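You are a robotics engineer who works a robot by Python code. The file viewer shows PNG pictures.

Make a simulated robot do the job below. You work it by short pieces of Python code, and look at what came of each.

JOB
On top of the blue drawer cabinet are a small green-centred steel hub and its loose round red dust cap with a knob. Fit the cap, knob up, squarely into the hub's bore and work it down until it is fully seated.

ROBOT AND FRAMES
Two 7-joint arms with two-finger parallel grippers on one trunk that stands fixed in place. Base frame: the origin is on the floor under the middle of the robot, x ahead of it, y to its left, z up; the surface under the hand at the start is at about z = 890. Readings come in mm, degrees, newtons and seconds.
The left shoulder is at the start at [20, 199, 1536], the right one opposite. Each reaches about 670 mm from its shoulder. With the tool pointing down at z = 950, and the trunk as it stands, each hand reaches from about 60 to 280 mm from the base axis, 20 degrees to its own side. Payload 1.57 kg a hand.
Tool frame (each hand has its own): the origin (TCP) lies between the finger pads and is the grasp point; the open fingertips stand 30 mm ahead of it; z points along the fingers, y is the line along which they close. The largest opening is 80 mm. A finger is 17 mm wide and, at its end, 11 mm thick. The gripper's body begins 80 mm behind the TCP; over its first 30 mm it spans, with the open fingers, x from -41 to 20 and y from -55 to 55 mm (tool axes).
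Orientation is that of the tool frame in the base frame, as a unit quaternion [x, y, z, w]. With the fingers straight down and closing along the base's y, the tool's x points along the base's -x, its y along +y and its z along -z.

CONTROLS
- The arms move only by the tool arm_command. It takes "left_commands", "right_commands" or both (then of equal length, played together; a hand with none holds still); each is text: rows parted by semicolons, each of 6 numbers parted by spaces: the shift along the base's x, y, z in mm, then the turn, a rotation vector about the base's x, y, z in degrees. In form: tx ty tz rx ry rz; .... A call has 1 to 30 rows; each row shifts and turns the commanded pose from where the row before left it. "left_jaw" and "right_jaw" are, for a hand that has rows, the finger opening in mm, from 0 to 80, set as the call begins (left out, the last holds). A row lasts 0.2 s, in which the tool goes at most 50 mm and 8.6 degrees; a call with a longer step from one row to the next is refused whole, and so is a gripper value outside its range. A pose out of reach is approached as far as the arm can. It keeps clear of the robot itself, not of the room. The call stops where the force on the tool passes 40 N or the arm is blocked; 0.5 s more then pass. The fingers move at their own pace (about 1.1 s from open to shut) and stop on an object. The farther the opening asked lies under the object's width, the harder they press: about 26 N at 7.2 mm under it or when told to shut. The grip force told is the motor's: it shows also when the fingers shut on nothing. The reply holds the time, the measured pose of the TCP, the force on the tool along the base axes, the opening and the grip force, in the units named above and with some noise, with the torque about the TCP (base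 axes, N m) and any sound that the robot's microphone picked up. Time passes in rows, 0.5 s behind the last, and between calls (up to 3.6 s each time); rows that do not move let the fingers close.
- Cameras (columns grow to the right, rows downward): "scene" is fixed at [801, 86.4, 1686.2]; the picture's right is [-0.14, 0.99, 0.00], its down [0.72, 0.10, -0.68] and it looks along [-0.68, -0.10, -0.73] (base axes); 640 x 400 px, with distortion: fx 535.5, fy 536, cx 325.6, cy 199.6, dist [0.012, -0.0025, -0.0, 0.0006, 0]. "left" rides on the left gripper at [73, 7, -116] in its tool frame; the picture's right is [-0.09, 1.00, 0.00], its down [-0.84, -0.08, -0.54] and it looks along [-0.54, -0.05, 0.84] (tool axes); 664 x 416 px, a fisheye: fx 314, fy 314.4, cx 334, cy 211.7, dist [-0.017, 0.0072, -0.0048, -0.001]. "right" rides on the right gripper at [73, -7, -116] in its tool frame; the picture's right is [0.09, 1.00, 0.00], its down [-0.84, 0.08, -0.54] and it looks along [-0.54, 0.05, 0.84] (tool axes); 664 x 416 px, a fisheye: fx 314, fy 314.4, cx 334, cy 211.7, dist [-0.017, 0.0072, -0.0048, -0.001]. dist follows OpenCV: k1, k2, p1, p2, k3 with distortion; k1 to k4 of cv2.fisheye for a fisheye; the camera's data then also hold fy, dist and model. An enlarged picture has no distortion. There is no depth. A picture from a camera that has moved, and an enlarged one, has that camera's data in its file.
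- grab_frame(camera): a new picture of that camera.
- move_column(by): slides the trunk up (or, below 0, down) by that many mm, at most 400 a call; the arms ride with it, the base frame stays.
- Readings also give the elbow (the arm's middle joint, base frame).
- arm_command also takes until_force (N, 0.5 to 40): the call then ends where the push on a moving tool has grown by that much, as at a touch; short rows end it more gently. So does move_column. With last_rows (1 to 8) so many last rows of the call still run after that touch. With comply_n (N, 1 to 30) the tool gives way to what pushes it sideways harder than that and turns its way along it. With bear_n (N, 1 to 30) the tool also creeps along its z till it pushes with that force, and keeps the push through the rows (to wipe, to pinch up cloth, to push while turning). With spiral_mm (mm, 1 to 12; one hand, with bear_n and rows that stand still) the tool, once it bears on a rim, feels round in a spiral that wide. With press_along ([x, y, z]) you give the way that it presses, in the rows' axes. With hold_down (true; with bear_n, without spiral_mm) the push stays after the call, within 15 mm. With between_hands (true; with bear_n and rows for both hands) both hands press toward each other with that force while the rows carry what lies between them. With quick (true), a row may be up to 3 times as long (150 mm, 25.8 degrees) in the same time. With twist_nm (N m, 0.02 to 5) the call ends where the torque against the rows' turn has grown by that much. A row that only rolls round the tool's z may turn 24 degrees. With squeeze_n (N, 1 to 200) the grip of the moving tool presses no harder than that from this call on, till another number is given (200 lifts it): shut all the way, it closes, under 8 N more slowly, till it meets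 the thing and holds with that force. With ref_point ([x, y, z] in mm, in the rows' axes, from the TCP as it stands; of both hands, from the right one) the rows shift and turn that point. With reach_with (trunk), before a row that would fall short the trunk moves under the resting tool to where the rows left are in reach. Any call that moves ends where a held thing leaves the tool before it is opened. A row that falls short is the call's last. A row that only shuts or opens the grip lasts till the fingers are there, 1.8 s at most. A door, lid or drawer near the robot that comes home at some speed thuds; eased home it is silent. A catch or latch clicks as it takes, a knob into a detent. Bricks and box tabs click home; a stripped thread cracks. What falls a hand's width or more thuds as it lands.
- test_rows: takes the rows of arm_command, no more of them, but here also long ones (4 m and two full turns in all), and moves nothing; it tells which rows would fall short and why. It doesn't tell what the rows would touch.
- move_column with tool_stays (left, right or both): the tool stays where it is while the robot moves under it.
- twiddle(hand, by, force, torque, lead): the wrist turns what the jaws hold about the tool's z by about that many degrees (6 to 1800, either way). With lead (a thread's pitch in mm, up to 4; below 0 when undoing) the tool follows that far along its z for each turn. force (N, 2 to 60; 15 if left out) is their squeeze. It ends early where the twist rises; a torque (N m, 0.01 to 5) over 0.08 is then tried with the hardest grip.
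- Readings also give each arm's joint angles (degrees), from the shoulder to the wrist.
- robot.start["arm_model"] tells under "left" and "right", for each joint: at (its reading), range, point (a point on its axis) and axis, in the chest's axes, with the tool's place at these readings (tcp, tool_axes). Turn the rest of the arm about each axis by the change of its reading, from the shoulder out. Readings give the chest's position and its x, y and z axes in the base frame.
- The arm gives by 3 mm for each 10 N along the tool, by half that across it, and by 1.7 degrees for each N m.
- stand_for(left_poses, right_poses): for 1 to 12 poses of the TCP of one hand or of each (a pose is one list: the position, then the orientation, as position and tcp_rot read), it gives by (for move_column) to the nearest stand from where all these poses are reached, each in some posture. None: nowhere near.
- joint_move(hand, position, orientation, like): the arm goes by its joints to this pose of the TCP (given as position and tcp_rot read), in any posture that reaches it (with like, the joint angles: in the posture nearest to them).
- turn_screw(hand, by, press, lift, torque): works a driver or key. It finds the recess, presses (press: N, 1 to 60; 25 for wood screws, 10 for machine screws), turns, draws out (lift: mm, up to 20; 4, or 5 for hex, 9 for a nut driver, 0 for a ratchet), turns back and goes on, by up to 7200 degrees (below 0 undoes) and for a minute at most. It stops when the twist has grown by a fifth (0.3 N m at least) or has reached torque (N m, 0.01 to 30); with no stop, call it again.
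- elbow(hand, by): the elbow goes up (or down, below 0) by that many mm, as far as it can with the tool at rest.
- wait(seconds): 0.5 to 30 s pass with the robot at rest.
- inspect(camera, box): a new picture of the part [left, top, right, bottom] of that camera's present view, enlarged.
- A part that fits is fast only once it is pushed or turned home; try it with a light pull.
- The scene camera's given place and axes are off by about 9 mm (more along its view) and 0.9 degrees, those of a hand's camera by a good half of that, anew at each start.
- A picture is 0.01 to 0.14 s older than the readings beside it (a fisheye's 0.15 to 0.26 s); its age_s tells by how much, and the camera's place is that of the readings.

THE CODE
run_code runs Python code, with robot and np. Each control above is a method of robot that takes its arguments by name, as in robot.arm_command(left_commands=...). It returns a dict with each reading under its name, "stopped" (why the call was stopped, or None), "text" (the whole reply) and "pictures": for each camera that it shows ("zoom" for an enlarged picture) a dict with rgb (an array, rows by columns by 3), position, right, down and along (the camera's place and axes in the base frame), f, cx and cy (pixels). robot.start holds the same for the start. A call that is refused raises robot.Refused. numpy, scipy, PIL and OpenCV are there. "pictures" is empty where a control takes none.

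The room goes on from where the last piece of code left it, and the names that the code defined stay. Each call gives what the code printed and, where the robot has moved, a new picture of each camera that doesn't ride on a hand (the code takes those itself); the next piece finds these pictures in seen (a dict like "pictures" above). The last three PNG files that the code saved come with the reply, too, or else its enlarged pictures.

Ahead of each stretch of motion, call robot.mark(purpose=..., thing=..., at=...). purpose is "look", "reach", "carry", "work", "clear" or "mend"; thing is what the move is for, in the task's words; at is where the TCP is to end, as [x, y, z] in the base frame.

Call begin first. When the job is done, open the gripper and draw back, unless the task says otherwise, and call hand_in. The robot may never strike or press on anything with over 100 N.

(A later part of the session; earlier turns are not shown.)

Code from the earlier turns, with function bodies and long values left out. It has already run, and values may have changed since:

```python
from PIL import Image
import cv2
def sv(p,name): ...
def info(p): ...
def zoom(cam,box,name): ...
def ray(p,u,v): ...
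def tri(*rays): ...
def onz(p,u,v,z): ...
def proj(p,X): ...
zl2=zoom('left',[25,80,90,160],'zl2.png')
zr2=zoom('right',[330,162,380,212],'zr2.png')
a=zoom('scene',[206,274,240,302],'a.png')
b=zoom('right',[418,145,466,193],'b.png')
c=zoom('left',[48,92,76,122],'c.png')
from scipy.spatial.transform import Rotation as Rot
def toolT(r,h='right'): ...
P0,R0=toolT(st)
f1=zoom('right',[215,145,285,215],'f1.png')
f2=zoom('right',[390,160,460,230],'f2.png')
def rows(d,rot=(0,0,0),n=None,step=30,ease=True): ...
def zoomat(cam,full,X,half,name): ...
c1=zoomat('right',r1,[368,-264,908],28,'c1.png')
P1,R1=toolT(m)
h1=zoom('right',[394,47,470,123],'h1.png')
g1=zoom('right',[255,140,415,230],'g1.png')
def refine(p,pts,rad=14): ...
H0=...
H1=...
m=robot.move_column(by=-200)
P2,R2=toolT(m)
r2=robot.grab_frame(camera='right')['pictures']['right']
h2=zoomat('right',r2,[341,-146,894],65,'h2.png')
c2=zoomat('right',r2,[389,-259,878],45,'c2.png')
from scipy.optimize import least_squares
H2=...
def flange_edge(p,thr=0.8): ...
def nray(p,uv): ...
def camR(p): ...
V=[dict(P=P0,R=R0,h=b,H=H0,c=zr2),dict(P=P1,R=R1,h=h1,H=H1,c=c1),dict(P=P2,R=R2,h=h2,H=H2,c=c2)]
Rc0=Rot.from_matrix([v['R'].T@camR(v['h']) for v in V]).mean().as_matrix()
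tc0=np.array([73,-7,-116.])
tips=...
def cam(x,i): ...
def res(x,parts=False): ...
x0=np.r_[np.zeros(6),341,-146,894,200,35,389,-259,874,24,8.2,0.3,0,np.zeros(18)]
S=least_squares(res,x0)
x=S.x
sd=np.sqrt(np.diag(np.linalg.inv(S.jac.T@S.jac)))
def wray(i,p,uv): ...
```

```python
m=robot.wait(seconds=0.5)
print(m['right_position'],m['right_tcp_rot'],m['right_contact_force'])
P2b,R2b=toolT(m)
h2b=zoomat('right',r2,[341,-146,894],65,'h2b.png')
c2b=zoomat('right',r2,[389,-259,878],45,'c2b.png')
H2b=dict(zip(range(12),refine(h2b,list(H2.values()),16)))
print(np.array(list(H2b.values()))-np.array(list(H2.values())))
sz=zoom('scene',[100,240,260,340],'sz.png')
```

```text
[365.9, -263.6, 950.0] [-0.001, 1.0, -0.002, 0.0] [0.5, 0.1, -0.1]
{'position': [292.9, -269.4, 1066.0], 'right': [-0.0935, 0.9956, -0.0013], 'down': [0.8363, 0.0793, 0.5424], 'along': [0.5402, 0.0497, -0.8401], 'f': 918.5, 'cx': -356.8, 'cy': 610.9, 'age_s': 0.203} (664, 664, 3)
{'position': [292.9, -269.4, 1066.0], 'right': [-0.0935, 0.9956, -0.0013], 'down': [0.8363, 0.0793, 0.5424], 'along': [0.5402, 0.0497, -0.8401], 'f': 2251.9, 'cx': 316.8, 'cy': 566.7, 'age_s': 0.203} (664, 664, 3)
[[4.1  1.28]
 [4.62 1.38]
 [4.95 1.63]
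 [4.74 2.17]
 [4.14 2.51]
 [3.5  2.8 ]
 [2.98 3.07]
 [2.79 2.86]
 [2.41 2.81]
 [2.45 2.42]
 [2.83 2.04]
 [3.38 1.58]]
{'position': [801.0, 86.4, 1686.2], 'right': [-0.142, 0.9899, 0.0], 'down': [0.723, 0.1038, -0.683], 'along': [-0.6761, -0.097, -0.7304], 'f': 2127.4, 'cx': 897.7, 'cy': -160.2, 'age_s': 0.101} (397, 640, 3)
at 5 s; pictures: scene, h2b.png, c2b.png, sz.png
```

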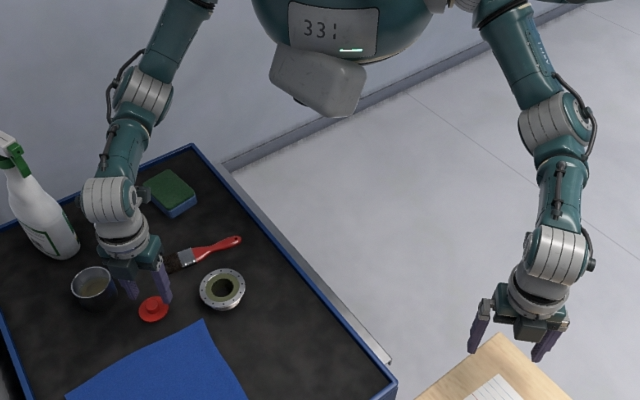

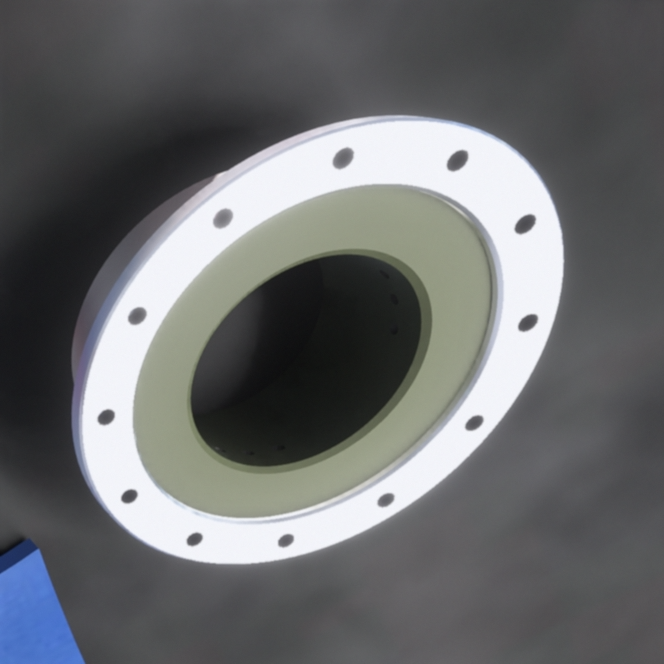

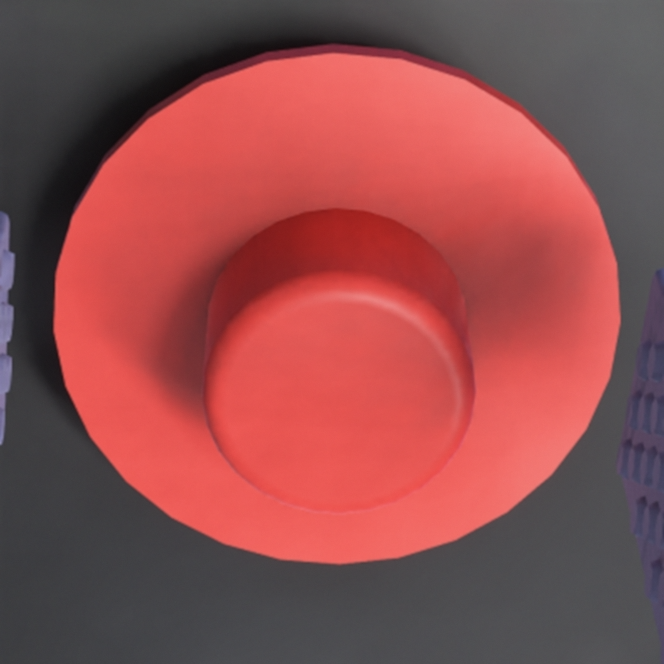

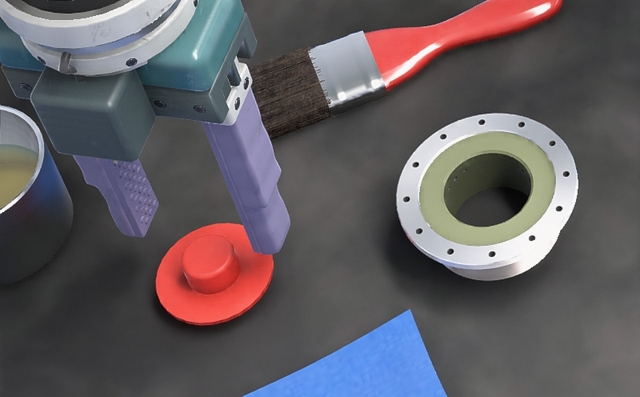

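```python
V[2]=dict(P=P2b,R=R2b,h=h2b,H=H2b,c=c2b,E=flange_edge(c2b))
V[1]['sig']=(0.6,6.0)
def res(x,parts=False):
    out=[x[0:3]/0.4,x[3:6]/3.5]
    hub=x[6:9];th=x[9];rh=x[10];cap=x[11:14];rc=x[14];hw,dy,dz=x[15:18]
    out.append(np.array([(hw-8.2)/0.5,(dy-0.3)/0.6,dz/0.7]))
    Rc,tc=cam(x,None)
    t=[]
    for p,uv,sx,sy,w in tips:
        c_=Rc.T@(np.array([sx*hw,sy*(w/2+dy),30+dz])-tc)
        t+=list((c_[:2]/c_[2]-nray(p,uv)[0,:2])*160/0.25)
    out.append(np.array(t))
    for i,v in enumerate(V):
        sg=v.get('sig',(0.15,0.5))
        e=x[18+6*i:24+6*i]; out.append(np.r_[e[:3]/sg[0],e[3:]/sg[1]])
        R,T=cam(x,i)
        ks=np.array(list(v['H'].keys())); an=np.radians(th-30*ks)
        Xw=hub+np.c_[rh*np.cos(an),rh*np.sin(an),0*an]
        c_=(Xw-T)@R
        out.append(((c_[:,:2]/c_[:,2:]-nray(v['h'],list(v['H'].values()))[:,:2])*v['h']['f']/0.4).ravel())
        if v.get('E') is not None:
            d=nray(v['c'],v['E'])@R.T; Q=T+d*((cap[2]-T[2])/d[:,2])[:,None]
            out.append((np.linalg.norm(Q[:,:2]-cap[:2],axis=1)-rc)/0.2)
    return out if parts else np.concatenate(out)
def fit(x0):
    S=least_squares(res,np.r_[x0,np.zeros(18+6*len(V)-len(x0))]); x=S.x
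    sd=np.sqrt(np.diag(np.linalg.inv(S.jac.T@S.jac)))
    print(x[:18]);print(sd[:18]);print(x[18:].reshape(-1,6))
    print([round(float(np.sqrt((p**2).mean())),2) for p in res(x,True)])
    return x
x=fit(x)
print('knob',tri(wray(0,zr2,(335,372)),wray(1,c1,(353,472)),wray(2,c2b,(340,394))))
print('cloth',tri(wray(1,g1,(617,50)),wray(2,h2b,(39,549))))
def wz(i,p,uv,z):
    o,d=wray(i,p,uv); return o+d*(z-o[2])/d[2]
# knob base edge, knob sides, bore
print('knob base near', wz(2,c2b,(337,208),x[13])-x[11:14])
for uv in ((190,400),(420,320),(260,467),(350,254)):
    print('bore r',np.linalg.norm((wz(2,h2b,uv,x[8]-2)-x[6:9])[:2]))
```

```text
[  -0.35   -0.05   -0.18    4.02   -1.96   -4.58  327.55 -154.64  918.51
  199.54   33.49  373.94 -261.74  900.01   23.71    8.25    0.86    0.19]
[0.11 0.11 0.15 0.75 0.42 1.47 0.93 0.6  1.7  0.18 0.11 0.91 0.45 1.75
 0.08 0.13 0.31 0.69]
[[-0.01 -0.03 -0.02  0.32  0.05  0.17]
 [-0.08  0.07  0.09 -4.76 -1.68 -0.59]
 [ 0.09  0.02  0.   -0.28 -0.04 -0.17]]
[0.58, 1.06, 0.57, 0.51, 0.31, 0.27, 0.34, 0.36, 0.19, 0.32, 0.37, 0.17, 0.3]
knob (array([ 373.64, -261.74,  912.6 ]), [0.1, 0.0, 0.1])
cloth (array([ 376.83, -176.77,  895.91]), [0.1, 0.1])
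knob base near [-10.6   -1.06   0.  ]
bore r 18.517517220993586
bore r 18.105332192688586
bore r 18.479112382207784
bore r 18.380003764668878
at 5 s; pictures: none, as the robot has not moved
```

```python
def show(m):
    print('t',m['time_s'],'stopped',m['stopped'])
    for k in ('position','tcp_rot','contact_force','wrist_torque','gripper_width','gripper_force','joint angles'): print(' ',k,m['right_'+k])
    print([l for l in m['text'].split('\n') if not l.startswith(('left_','right_','chest','trunk','time'))])
robot.mark(purpose='reach',thing='red dust cap',at=[373.9,-261.7,931.5])
m=robot.arm_command(right_commands=rows(np.array([373.9,-261.7,931.5])-P2b,n=4)+'; 0 0 0 0 0 0; 0 0 0 0 0 0',right_jaw=36,until_force=5)
show(m)
P3,R3=toolT(m)
r3=robot.grab_frame(camera='right')['pictures']['right']
h3=zoomat('right',r3,[331,-153,915],75,'h3.png')
c3=zoomat('right',r3,[378,-260,900],55,'c3.png')
sz=zoom('scene',[120,275,200,330],'sz.png')
```

```text
t 6.5 stopped None
  position [374.5, -261.1, 930.3]
  tcp_rot [-0.001, 1.0, -0.001, 0.0]
  contact_force [0.9, 0.0, -0.5]
  wrist_torque [0.02, 0.0, -0.03]
  gripper_width 36.0
  gripper_force 0.0
  joint angles [31.4, 25.5, -25.4, 68.6, 33.7, -90.7, 11.6]
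["right joints allow a turn about the tool's z of: [200.0, -200.0]"]
{'position': [302.3, -268.7, 1048.6], 'right': [-0.095, 0.9955, -0.0015], 'down': [0.8373, 0.0807, 0.5408], 'along': [0.5385, 0.0501, -0.8411], 'f': 608.1, 'cx': -289.5, 'cy': 578.1, 'age_s': 0.225} (664, 664, 3)
{'position': [302.3, -268.7, 1048.6], 'right': [-0.095, 0.9955, -0.0015], 'down': [0.8373, 0.0807, 0.5408], 'along': [0.5385, 0.0501, -0.8411], 'f': 1825.8, 'cx': 313.1, 'cy': 519.1, 'age_s': 0.225} (664, 664, 3)
{'position': [801.0, 86.4, 1686.2], 'right': [-0.142, 0.9899, 0.0], 'down': [0.723, 0.1038, -0.683], 'along': [-0.6761, -0.097, -0.7304], 'f': 3868.6, 'cx': 1515.3, 'cy': -543.3, 'age_s': 0.09} (397, 640, 3)
at 6 s; pictures: scene, h3.png, c3.png, sz.png
```

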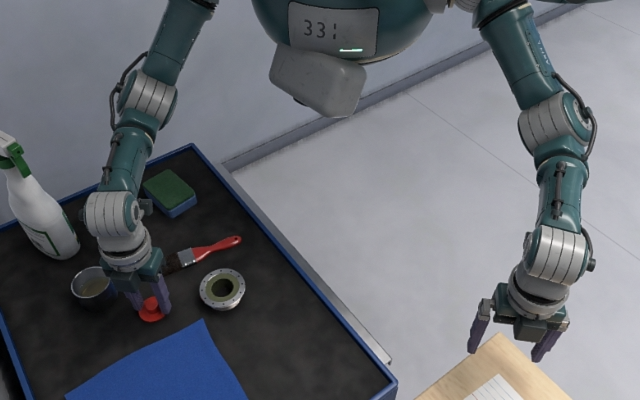

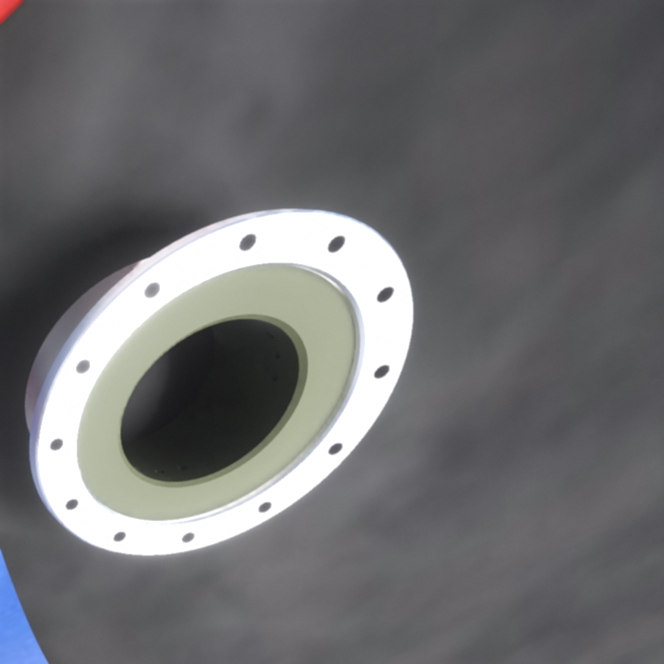

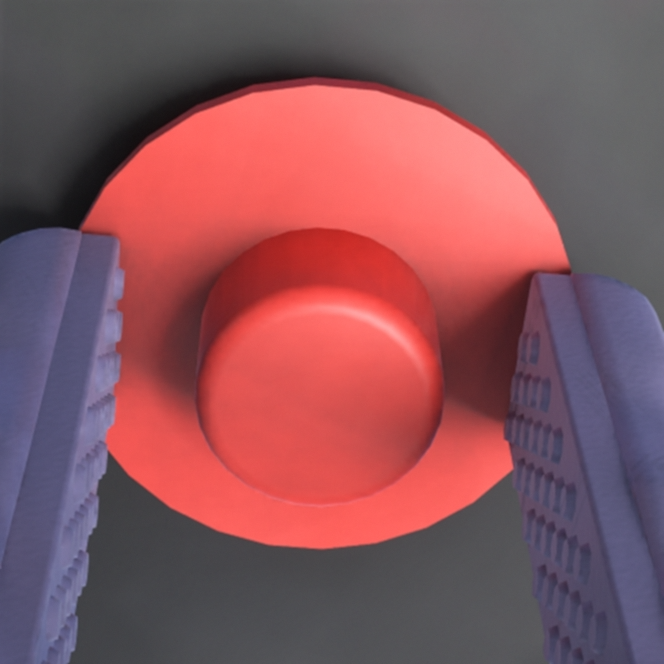

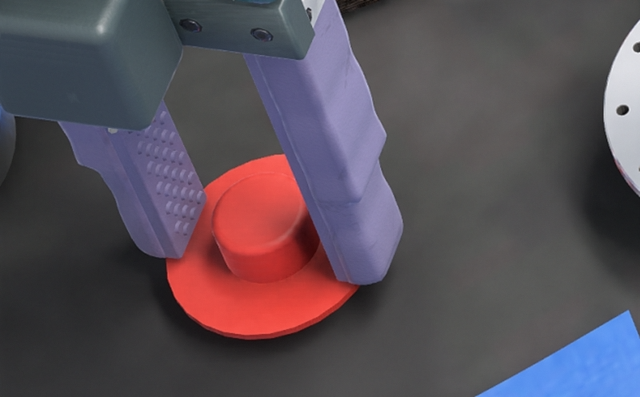

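```python
H3=dict(zip(range(12),refine(h3,[(248,242),(336,243),(385,294),(381,371),(335,448),(265,507),(188,537),(120,536),(72,504),(56,444),(83,367),(152,290)],12)))
V.append(dict(P=P3,R=R3,h=h3,H=H3,c=c3,E=np.array([(316,86),(200,108),(107,187),(430,110),(520,180),(560,243),(319,548),(226,533),(141,486),(415,530),(496,482)])))
x=fit(x)
m=robot.arm_command(right_commands='0.4 0 -0.6 0 0 0; 0 0 0 0 0 0; 0 0 0 0 0 0; 0 0 0 0 0 0; 0 0 0 0 0 0',right_jaw=0)
show(m)
P4,R4=toolT(m)
c4=zoomat('right',r3,[378,-260,900],55,'c4.png')
sz=zoom('scene',[120,275,200,330],'sz.png')
```

```text
[  -0.36   -0.03   -0.19    3.96   -2.     -4.61  327.83 -154.33  917.95
  199.57   33.54  374.33 -261.6   899.52   23.75    8.25    0.86    0.19]
[0.09 0.1  0.15 0.73 0.37 1.47 0.85 0.48 1.59 0.16 0.09 0.83 0.35 1.63
 0.07 0.13 0.31 0.69]
[[-0.03 -0.06 -0.01  0.37  0.12  0.24]
 [-0.11  0.05  0.1  -4.5  -1.45 -0.5 ]
 [ 0.06 -0.02  0.01 -0.04  0.1  -0.41]
 [ 0.05  0.07 -0.01 -0.3  -0.21  0.18]]
[0.59, 1.05, 0.57, 0.51, 0.42, 0.28, 0.35, 0.34, 0.19, 0.32, 0.39, 0.18, 0.3, 0.4, 0.22, 0.66]
t 8.1 stopped None
  position [374.5, -261.1, 930.3]
  tcp_rot [-0.001, 1.0, -0.001, 0.0]
  contact_force [-0.6, -0.3, -1.0]
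  wrist_torque [0.02, -0.03, 0.0]
  gripper_width 20.7
  gripper_force 26.4
  joint angles [31.4, 25.5, -25.4, 68.6, 33.7, -90.7, 11.6]
["right joints allow a turn about the tool's z of: [200.0, -200.0]"]
{'position': [302.3, -268.7, 1048.5], 'right': [-0.095, 0.9955, -0.0015], 'down': [0.8373, 0.0807, 0.5408], 'along': [0.5385, 0.0501, -0.8411], 'f': 1825.8, 'cx': 313.1, 'cy': 519.1, 'age_s': 0.194} (664, 664, 3)
{'position': [801.0, 86.4, 1686.2], 'right': [-0.142, 0.9899, 0.0], 'down': [0.723, 0.1038, -0.683], 'along': [-0.6761, -0.097, -0.7304], 'f': 3868.6, 'cx': 1515.3, 'cy': -543.3, 'age_s': 0.093} (397, 640, 3)
at 8 s; pictures: scene, c4.png, sz.png
```

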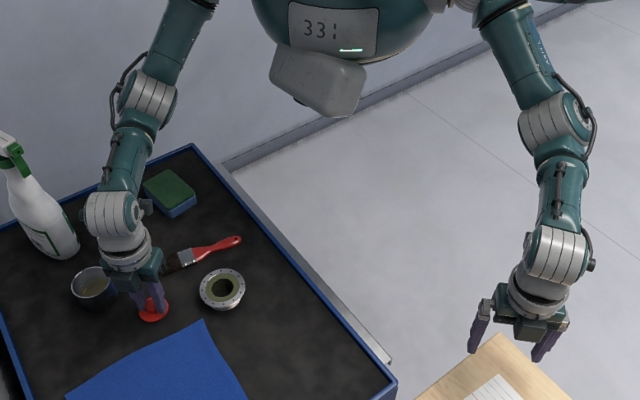

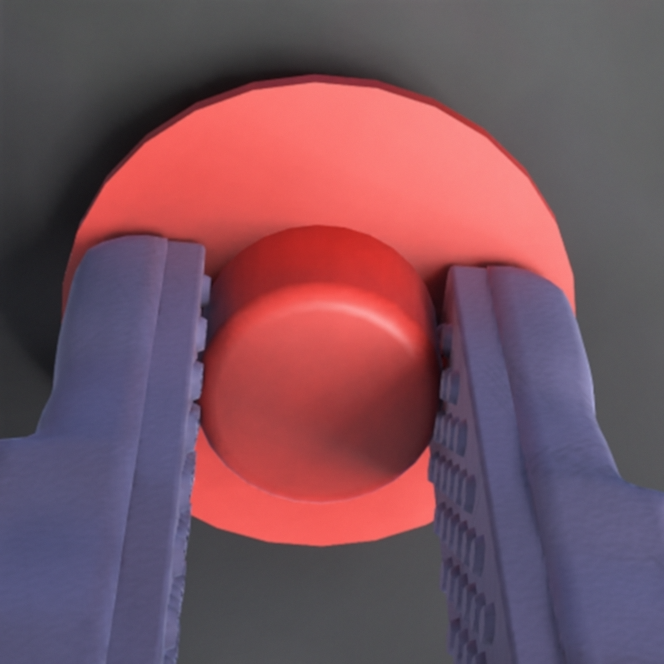

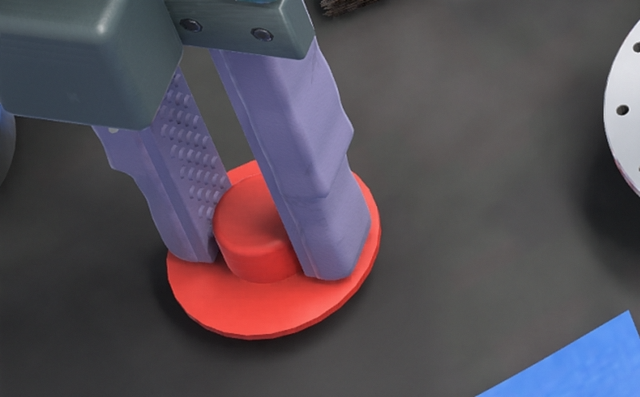

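```python
robot.mark(purpose='carry',thing='red dust cap',at=[328.2,-153.9,970])
D=np.array([328.0,-153.9])-P4[:2]
s=np.array([0,0,0.03,0.14,0.34,0.58,0.79,0.93,0.99,1,1,1,1])
zz=np.array([0,8,22,37,47,50,49,46,43,41,41,41,41.])
W=np.c_[np.outer(s,D),zz]; dW=np.diff(W,axis=0)
m=robot.arm_command(right_commands='; '.join('%.2f %.2f %.2f 0 0 0'%tuple(d) for d in dW))
show(m)
P5,R5=toolT(m)
r5=robot.grab_frame(camera='right')['pictures']['right']
c5=zoomat('right',r3,[378,-260,900],55,'c5.png')
h5=zoom('right',[245,70,425,250],'h5.png')
sz5=zoom('scene',[175,250,265,320],'sz.png')
l5=robot.grab_frame(camera='left')['pictures']['left']; sv(l5,'l5.png')
```

```text
t 10.5 stopped None
  position [327.7, -155.1, 970.6]
  tcp_rot [-0.001, 1.0, -0.001, 0.0]
  contact_force [-0.3, -0.1, 0.3]
  wrist_torque [0.01, 0.01, -0.01]
  gripper_width 20.7
  gripper_force 26.0
  joint angles [25.0, 18.2, -30.6, 95.7, 28.8, -107.8, 32.4]
["right joints allow a turn about the tool's z of: [150.0, -230.0]"]
{'position': [255.3, -160.1, 1089.5], 'right': [-0.0934, 0.9956, -0.0009], 'down': [0.8363, 0.079, 0.5426], 'along': [0.5402, 0.05, -0.84], 'f': 1825.8, 'cx': 313.1, 'cy': 519.1, 'age_s': 0.225} (664, 664, 3)
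{'position': [255.3, -160.1, 1089.5], 'right': [-0.0934, 0.9956, -0.0009], 'down': [0.8363, 0.079, 0.5426], 'along': [0.5402, 0.05, -0.84], 'f': 1040.1, 'cx': 327.9, 'cy': 527.4, 'age_s': 0.225} (664, 664, 3)
{'position': [801.0, 86.4, 1686.2], 'right': [-0.142, 0.9899, 0.0], 'down': [0.723, 0.1038, -0.683], 'along': [-0.6761, -0.097, -0.7304], 'f': 3040.6, 'cx': 919.3, 'cy': -286.0, 'age_s': 0.09} (397, 640, 3)
at 11 s; pictures: scene, h5.png, sz.png, l5.png
```

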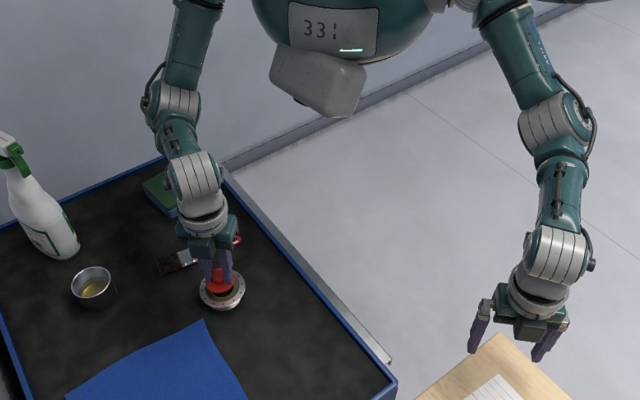

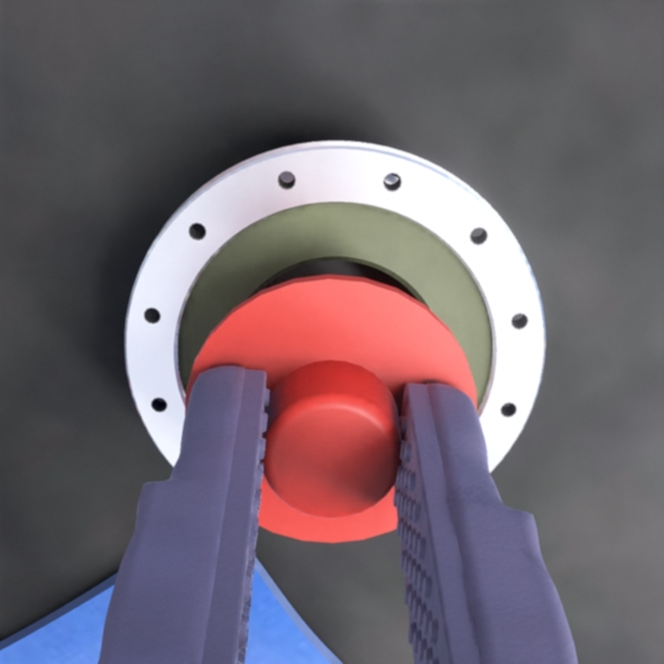

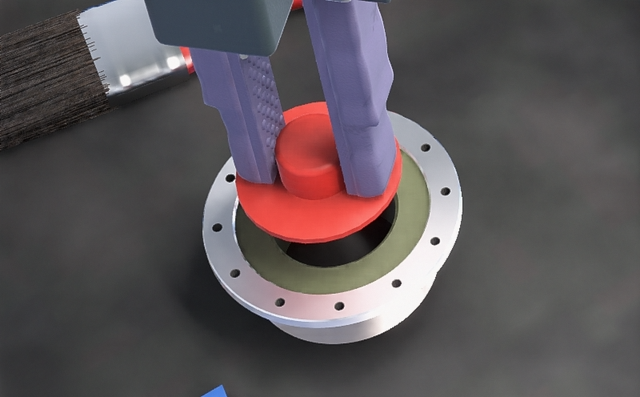

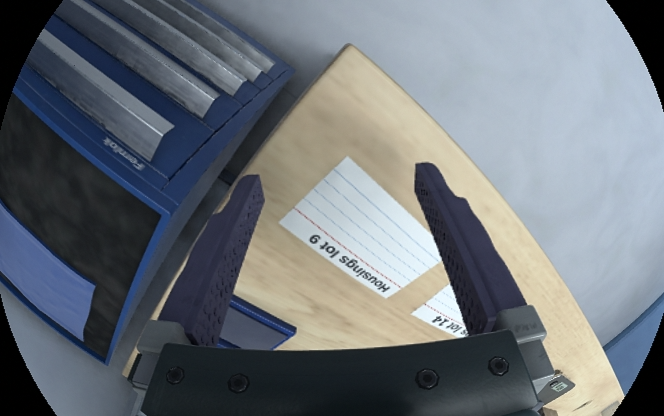

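```python
H5=dict(zip([0,1,2,3,4,9,10,11],refine(h5,[(287,180),(391,185),(478,236),(519,321),(508,409),(159,404),(152,315),(197,231)],14)))
H5[1]=np.array([392.3,181.5]); print(H5)
V.append(dict(P=P5,R=R5,h=h5,H=H5,c=c5,E=None))
x=fit(x)
def capfit(i,p,E):
    R,T=cam(x,i); d=nray(p,E)@R.T
    def f(c_):
        Q=T+d*((c_[2]-T[2])/d[:,2])[:,None]
        return np.linalg.norm(Q[:,:2]-c_[:2],axis=1)-x[14]
    S=least_squares(f,V[i]['P']-[0,0,31]); return S.x,np.abs(S.fun).max()
def held_edge(p):
    im=p['rgb'].astype(float); out=[]
    for an in list(range(-155,-22,6))+list(range(65,120,6)):
        rr=np.arange(195,285,0.25); u=318+rr*np.cos(np.radians(an)); v=313+rr*np.sin(np.radians(an))
        from scipy.ndimage import map_coordinates,gaussian_filter1d
        pr=map_coordinates(im[...,0],[v,u],order=1); gq=map_coordinates(im[...,0]-im[...,1],[v,u],order=1)
        ref=np.median(pr[:60]); k=np.argmax((pr<0.8*ref)|(gq<0.5*np.median(gq[:60])))
        out.append((u[k],v[k]))
    return np.array(out)
E4=held_edge(c4);E5=held_edge(c5)
print('on table',capfit(3,c4,E4),'held',capfit(4,c5,E5),'hub',x[6:9])
im=c5['rgb'].copy()
for u,v in E5: cv2.circle(im,(int(round(u)),int(round(v))),2,(255,255,0),-1)
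Image.fromarray(im).save('c5.png')
```

```text
{0: array([286.18, 179.94]), 1: array([392.3, 181.5]), 2: array([478.25, 235.75]), 3: array([519.21, 320.9 ]), 4: array([508.2 , 409.35]), 9: array([158.71, 404.39]), 10: array([151.75, 315.18]), 11: array([197.01, 230.97])}
[  -0.36   -0.03   -0.24    3.97   -2.05   -4.61  327.66 -154.34  917.69
  199.62   33.55  374.26 -261.61  899.28   23.76    8.25    0.87    0.19]
[0.09 0.09 0.13 0.73 0.34 1.47 0.79 0.37 1.56 0.14 0.08 0.8  0.3  1.59
 0.06 0.13 0.31 0.69]
[[-0.04 -0.05  0.    0.31  0.06  0.14]
 [-0.12  0.05  0.11 -4.59 -1.4  -0.64]
 [ 0.06 -0.01  0.02 -0.13  0.1  -0.61]
 [ 0.04  0.07 -0.01 -0.39 -0.21 -0.03]
 [ 0.02 -0.02  0.02  0.23  0.06  0.5 ]]
[0.62, 1.06, 0.57, 0.5, 0.34, 0.28, 0.35, 0.35, 0.19, 0.32, 0.54, 0.2, 0.3, 0.42, 0.2, 0.66, 0.46, 0.23]
on table (array([ 374.24, -260.86,  898.66]), np.float64(4.312716213480481)) held (array([ 327.9 , -154.56,  939.83]), np.float64(4.31217396954251)) hub [ 327.66 -154.34  917.69]
at 11 s; pictures: c5.png
```

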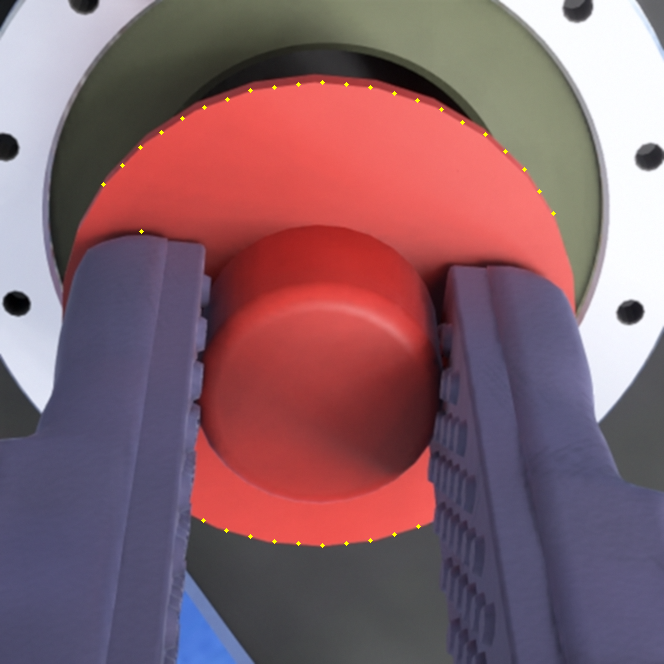

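```python
hc,e=capfit(4,c5,E5[1:]); print(hc,e,capfit(3,c4,E4[1:]))
off=x[6:8]-hc[:2]; print(off)
robot.mark(purpose='carry',thing='red dust cap',at=[float(P5[0]+off[0]),float(P5[1]+off[1]),952])
cmd='%.2f %.2f -4 0 0 0; 0 0 -3 0 0 0; 0 0 -2 0 0 0; '%tuple(off)+'; '.join(['0 0 -1.2 0 0 0']*12)
m=robot.arm_command(right_commands=cmd,until_force=4)
show(m)
P6,R6=toolT(m)
c6=zoomat('right',r3,[378,-260,900],55,'c6.png')
h6=zoom('right',[245,100,425,280],'h6.png')
sz6=zoom('scene',[190,260,256,318],'sz.png')
```

```text
[ 327.58 -155.14  940.42] 0.21509574176119983 (array([ 373.91, -261.45,  899.26]), np.float64(0.12210567396441263))
[0.08 0.8 ]
t 13.8 stopped stopped in row 14 (right hand): the force on the tool changed by as much as was asked; the commanded pose now lies on the row's line, as far along as the tool got
  position [327.5, -154.6, 952.2]
  tcp_rot [-0.001, 1.0, -0.002, 0.0]
  contact_force [-0.3, 0.7, 0.1]
  wrist_torque [0.0, -0.01, 0.02]
  gripper_width 20.7
  gripper_force 26.5
  joint angles [23.9, 17.8, -31.5, 92.3, 27.5, -103.6, 31.5]
["right joints allow a turn about the tool's z of: [150.0, -230.0]", 'heard: snap', "stopped in row 14 (right hand): the force on the tool changed by as much as was asked; the commanded pose now lies on the row's line, as far along as the tool got"]
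{'position': [255.1, -160.1, 1068.3], 'right': [-0.0928, 0.9957, -0.0001], 'down': [0.8378, 0.0782, 0.5402], 'along': [0.5379, 0.05, -0.8415], 'f': 1825.8, 'cx': 313.1, 'cy': 519.1, 'age_s': 0.193} (664, 664, 3)
{'position': [255.1, -160.1, 1068.3], 'right': [-0.0928, 0.9957, -0.0001], 'down': [0.8378, 0.0782, 0.5402], 'along': [0.5379, 0.05, -0.8415], 'f': 1072.3, 'cx': 328.0, 'cy': 415.5, 'age_s': 0.193} (664, 664, 3)
{'position': [801.0, 86.4, 1686.2], 'right': [-0.142, 0.9899, 0.0], 'down': [0.723, 0.1038, -0.683], 'along': [-0.6761, -0.097, -0.7304], 'f': 3671.9, 'cx': 1023.0, 'cy': -413.7, 'age_s': 0.092} (397, 640, 3)
at 14 s; pictures: scene, c6.png, h6.png, sz.png
```

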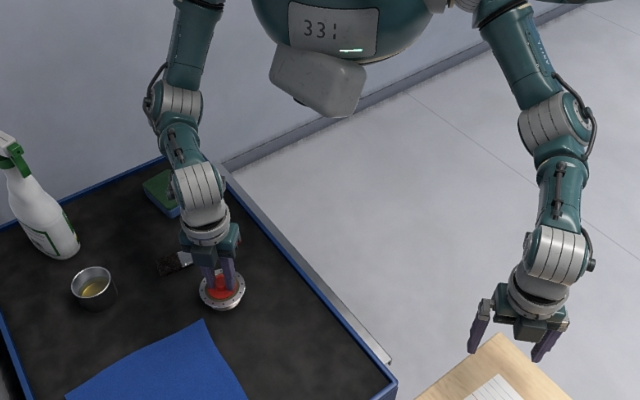

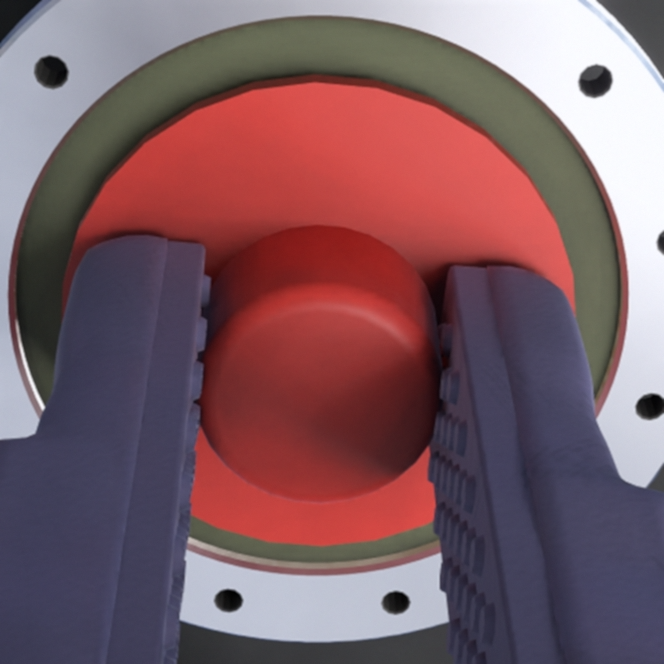

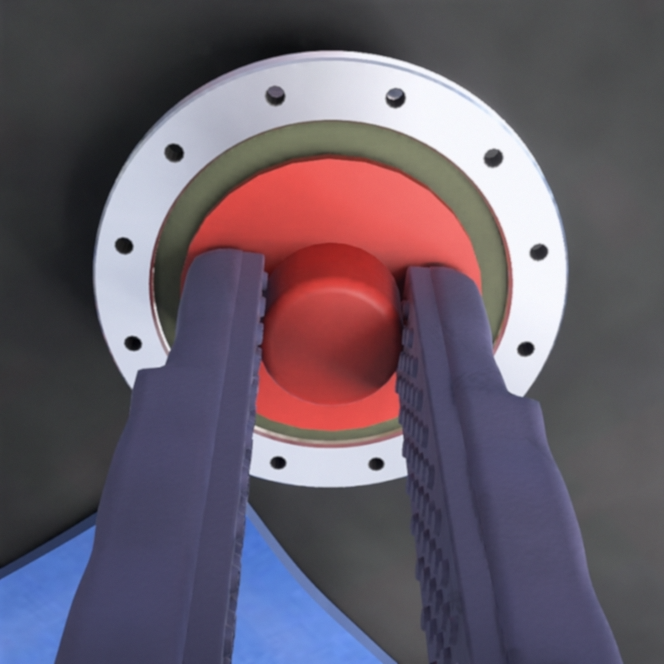

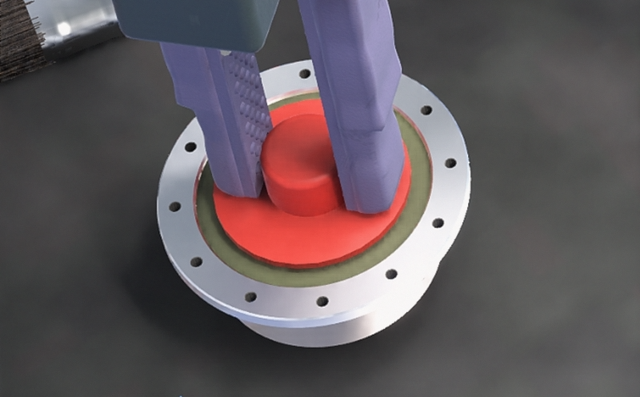

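```python
def relpose(h,Hguess,c,R,rad=14,E=None):
    # hub pose in the camera from its 12-hole ring, then cap flange in the hub frame
    ks=np.array(list(Hguess.keys())); uv=refine(h,list(Hguess.values()),rad)
    an=np.radians(x[9]-30*ks); Xo=np.c_[x[10]*np.cos(an),x[10]*np.sin(an),0*an]
    Rc,tc=cam(x,None); Rw=R@Rc
    n=nray(h,uv)[:,:2]
    def f(q):
        Rq=Rot.from_rotvec(q[:3],degrees=True).as_matrix()@Rw
        c_=(Xo-q[3:])@Rq
        return np.r_[((c_[:,:2]/c_[:,2:]-n)*h['f']/0.5).ravel(),q[:2]/0.3]
    S=least_squares(f,[0,0,0,-76,-8,150],loss='soft_l1'); q=S.x
    Rq=Rot.from_rotvec(q[:3],degrees=True).as_matrix()@Rw; T=q[3:]
    if E is None: E=held_edge(c)[1:]
    d=nray(c,E)@Rq.T
    def g(c_):
        Q=T+d*((c_[2]-T[2])/d[:,2])[:,None]
        return np.linalg.norm(Q[:,:2]-c_[:2],axis=1)-x[14]
    S2=least_squares(g,[0,0,2],loss='soft_l1',f_scale=0.15)
    print('cam',q,'res',np.abs(S.fun).max().round(2),'| flange in hub frame',S2.x,np.abs(S2.fun).max().round(2))
    return Rq,T,S2.x
G6={0:(275,97),1:(395,101),2:(492,158),3:(538,252),4:(525,349),6:(376,464),7:(278,463),9:(133,343),10:(123,245),11:(174,153)}
Rq,T,cc=relpose(h6,G6,c6,R6)
# level of the green face: chamfer's outer ring seen in two earlier views
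for i,p,pts in ((2,h2b,[(360,248),(432,315),(262,474),(188,405),(400,395),(330,455),(410,264)]),(4,h5,[(335,257),(290,268),(385,272)])):
    for z_ in (0,-0.5,-1,-1.5,-2):
        print(i,z_,np.array([np.linalg.norm((wz(i,p,uv,x[8]+z_)-x[6:9])[:2]) for uv in pts]))
print('flange thickness: ',[(z_,np.linalg.norm((wz(3,c3,(316,77.5),x[13]-z_)-x[11:14])[:2]).round(2)) for z_ in (1,1.5,2,2.5)],np.linalg.norm((wz(3,c3,(316,86),x[13])-x[11:14])[:2]))
sz6b=zoom('scene',[203,280,243,310],'sz.png')
```

```text
cam [  0.08  -0.04   0.05 -77.35  -8.73 154.79] res 0.27 | flange in hub frame [-0.53  0.03  3.41] 0.13
2 0 [19.73 18.7  19.03 19.84 17.56 18.01 19.49]
2 -0.5 [19.63 19.   19.23 19.6  18.02 18.41 19.58]
2 -1 [19.54 19.31 19.45 19.37 18.48 18.81 19.69]
2 -1.5 [19.46 19.63 19.66 19.14 18.94 19.21 19.79]
2 -2 [19.38 19.95 19.89 18.91 19.4  19.62 19.91]
4 0 [19.65 19.37 19.04]
4 -0.5 [19.49 19.22 18.9 ]
4 -1 [19.32 19.07 18.76]
4 -1.5 [19.16 18.92 18.62]
4 -2 [18.99 18.77 18.48]
flange thickness:  [(1, np.float64(24.21)), (1.5, np.float64(24.03)), (2, np.float64(23.86)), (2.5, np.float64(23.69))] 23.807163352086015
{'position': [801.0, 86.4, 1686.2], 'right': [-0.142, 0.9899, 0.0], 'down': [0.723, 0.1038, -0.683], 'along': [-0.6761, -0.097, -0.7304], 'f': 7083.7, 'cx': 1676.3, 'cy': -1061.9, 'age_s': 0.092} (397, 640, 3)
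at 14 s; pictures: sz.png
```

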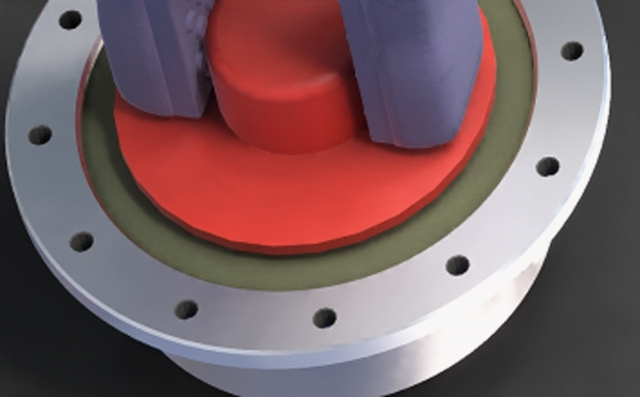

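```python
robot.mark(purpose='work',thing='red dust cap',at=[327.6,-154.6,948.5])
m=robot.arm_command(right_commands='; '.join(['0 0 0 0 0 0']*8),bear_n=25)
show(m)
P7,R7=toolT(m)
c7=zoomat('right',r3,[378,-260,900],55,'c7.png')
h7=zoom('right',[245,100,425,280],'h7.png')
sz7=zoom('scene',[203,280,243,310],'sz.png')
```

```text
t 15.6 stopped None
  position [327.7, -154.6, 951.7]
  tcp_rot [-0.001, 1.0, 0.0, -0.002]
  contact_force [-8.0, -0.3, 25.4]
  wrist_torque [0.0, 0.13, -0.02]
  gripper_width 20.7
  gripper_force 26.1
  joint angles [23.9, 17.7, -31.5, 91.9, 27.6, -103.4, 31.4]
["right joints allow a turn about the tool's z of: [150.0, -230.0]"]
{'position': [256.3, -159.8, 1068.9], 'right': [-0.0927, 0.9957, 0.0006], 'down': [0.8384, 0.0777, 0.5394], 'along': [0.5371, 0.0506, -0.8421], 'f': 1825.8, 'cx': 313.1, 'cy': 519.1, 'age_s': 0.196} (664, 664, 3)
{'position': [256.3, -159.8, 1068.9], 'right': [-0.0927, 0.9957, 0.0006], 'down': [0.8384, 0.0777, 0.5394], 'along': [0.5371, 0.0506, -0.8421], 'f': 1072.3, 'cx': 328.0, 'cy': 415.5, 'age_s': 0.196} (664, 664, 3)
{'position': [801.0, 86.4, 1686.2], 'right': [-0.142, 0.9899, 0.0], 'down': [0.723, 0.1038, -0.683], 'along': [-0.6761, -0.097, -0.7304], 'f': 7083.7, 'cx': 1676.3, 'cy': -1061.9, 'age_s': 0.095} (397, 640, 3)
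at 16 s; pictures: scene, c7.png, h7.png, sz.png
```

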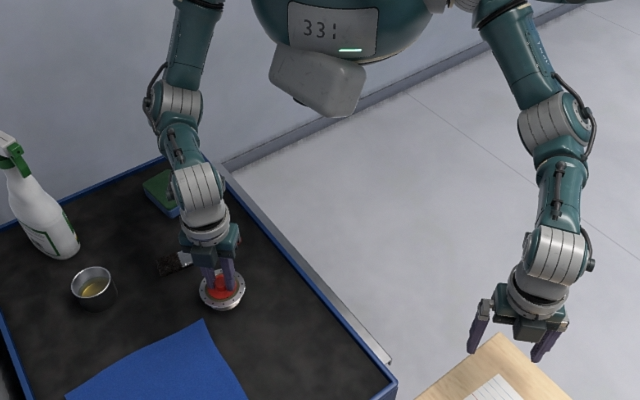

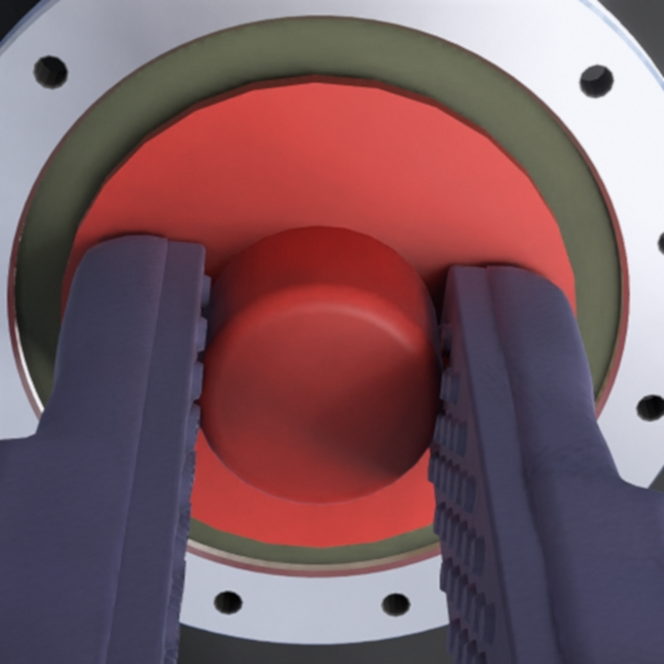

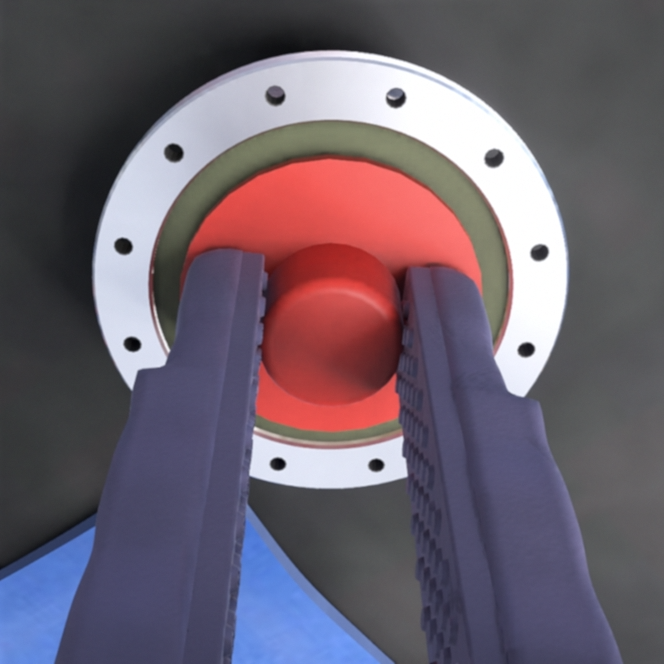

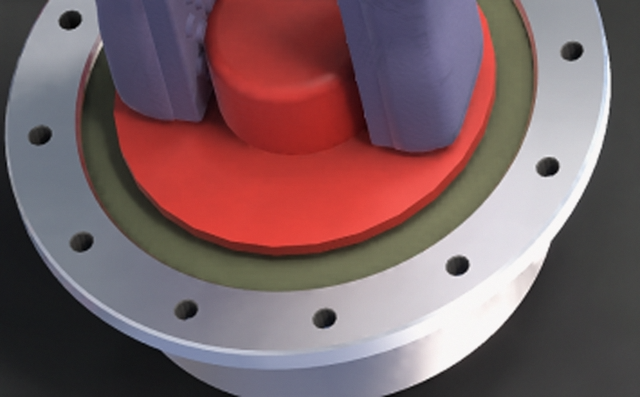

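```python
Rq7,T7,cc7=relpose(h7,G6,c7,R7)
def hubcam(p,pts,rad):
    uv=refine(p,pts,rad); n=nray(p,uv)[:,:2]
    Rw=camR(p); T0=np.array(p['position'])-x[6:9]
    d=np.c_[n,np.ones(len(n))]@Rw.T; Q=T0+d*(-T0[2]/d[:,2])[:,None]
    A=np.c_[2*Q[:,:2],np.ones(len(Q))]; ce=np.linalg.lstsq(A,(Q[:,:2]**2).sum(1),rcond=None)[0][:2]
    a_=np.degrees(np.arctan2(Q[:,1]-ce[1],Q[:,0]-ce[0])); ks=np.round((x[9]-a_)/30)
    an=np.radians(x[9]-30*ks); Xo=np.c_[x[10]*np.cos(an),x[10]*np.sin(an),0*an]
    def f(q):
        Rq=Rot.from_rotvec(q[:3],degrees=True).as_matrix()@Rw
        c_=(Xo-T0-q[3:])@Rq
        return np.r_[((c_[:,:2]/c_[:,2:]-n)*p['f']/0.5).ravel(),q[3:]/15]
    S=least_squares(f,np.zeros(6)); q=S.x
    print('hubcam',q,np.abs(S.fun).max().round(2))
    return Rot.from_rotvec(q[:3],degrees=True).as_matrix()@Rw,T0+q[3:]
def ring(p,RT,pts,r=None):
    Rq,T=RT; d=nray(p,pts)@Rq.T
    def g(c_):
        Q=T+d*((c_[0]-T[2])/d[:,2])[:,None]
        return np.linalg.norm(Q[:,:2],axis=1)-(c_[1] if r is None else r)
    S=least_squares(g,[0,20]); return S.x,np.abs(S.fun).max().round(2)
def oncyl(p,RT,uv,r):
    Rq,T=RT; d=(nray(p,uv)@Rq.T)[0]
    t=max(np.roots([d[:2]@d[:2],2*T[:2]@d[:2],T[:2]@T[:2]-r*r]).real); Q=T+t*d
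    return round(np.degrees(np.arctan2(Q[1],Q[0])),1),round(Q[2],2)
RTc=hubcam(c,[(182,102),(318,150),(450,251),(540,373),(567,483),(530,555),(439,572),(316,533),(189,444),(91,326),(51,208),(82,124)],18)
RTa=hubcam(a,[(541,29),(591,139),(566,263),(468,369),(65,343),(21,229),(52,105)],18)
print('chamfer outer c',ring(c,RTc,[(174,262),(232,208),(200,340),(280,427),(400,482),(470,440)]))
print('chamfer outer a',ring(a,RTa,[(143,212),(330,52),(474,175),(290,334),(200,105),(430,85)]))
print('bore edge a',ring(a,RTa,[(153,212),(330,64),(467,175),(290,327)]))
print('green outer a',ring(a,RTa,[(66,232),(552,165),(110,100),(500,47),(310,395)]))
print('dots c',[oncyl(c,RTc,u,18.3) for u in ((235,270),(242,304),(261,342))])
print('dots a',[oncyl(a,RTa,u,18.3) for u in ((173,192),(196,155),(231,126),(436,127),(460,158))])
print('bottom',oncyl(a,RTa,(350,185),18.3))
def big(p,box,k,name):
    Image.fromarray(p['rgb']).crop(box).resize(((box[2]-box[0])*k,(box[3]-box[1])*k),Image.BICUBIC).save(name)
big(c,(80,120,380,420),3,'k1.png'); big(zl2,(235,385,405,520),5,'k2.png')
k3=zoom('scene',[212,292,236,307],'k3.png')
```

```text
cam [  0.01  -0.14   0.1  -76.83  -9.21 154.42] res 0.47 | flange in hub frame [-0.46  0.02  3.27] 0.13
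hubcam [-0.5  -0.02  0.57 -2.6  -3.11 -1.94] 0.4
hubcam [ 0.36 -0.61  0.39 -4.83  2.14 -3.48] 0.34
chamfer outer c (array([-1.31, 19.47]), np.float64(0.28))
chamfer outer a (array([-1.69, 19.52]), np.float64(0.41))
bore edge a (array([-2.09, 18.43]), np.float64(0.08))
green outer a (array([-1.09, 28.53]), np.float64(0.21))
dots c [(np.float64(-129.3), np.float64(-8.35)), (np.float64(-112.5), np.float64(-8.33)), (np.float64(-95.1), np.float64(-8.31))]
dots a [(np.float64(-94.9), np.float64(-8.32)), (np.float64(-112.2), np.float64(-8.1)), (np.float64(-129.8), np.float64(-8.37)), (np.float64(144.7), np.float64(-7.76)), (np.float64(126.8), np.float64(-7.57))]
bottom (np.float64(-168.1), np.float64(-28.19))
{'position': [801.0, 86.4, 1686.2], 'right': [-0.142, 0.9899, 0.0], 'down': [0.723, 0.1038, -0.683], 'along': [-0.6761, -0.097, -0.7304], 'f': 8386.2, 'cx': 1910.3, 'cy': -1363.9, 'age_s': 0.095} (397, 640, 3)
at 16 s; pictures: k1.png, k2.png, k3.png
```

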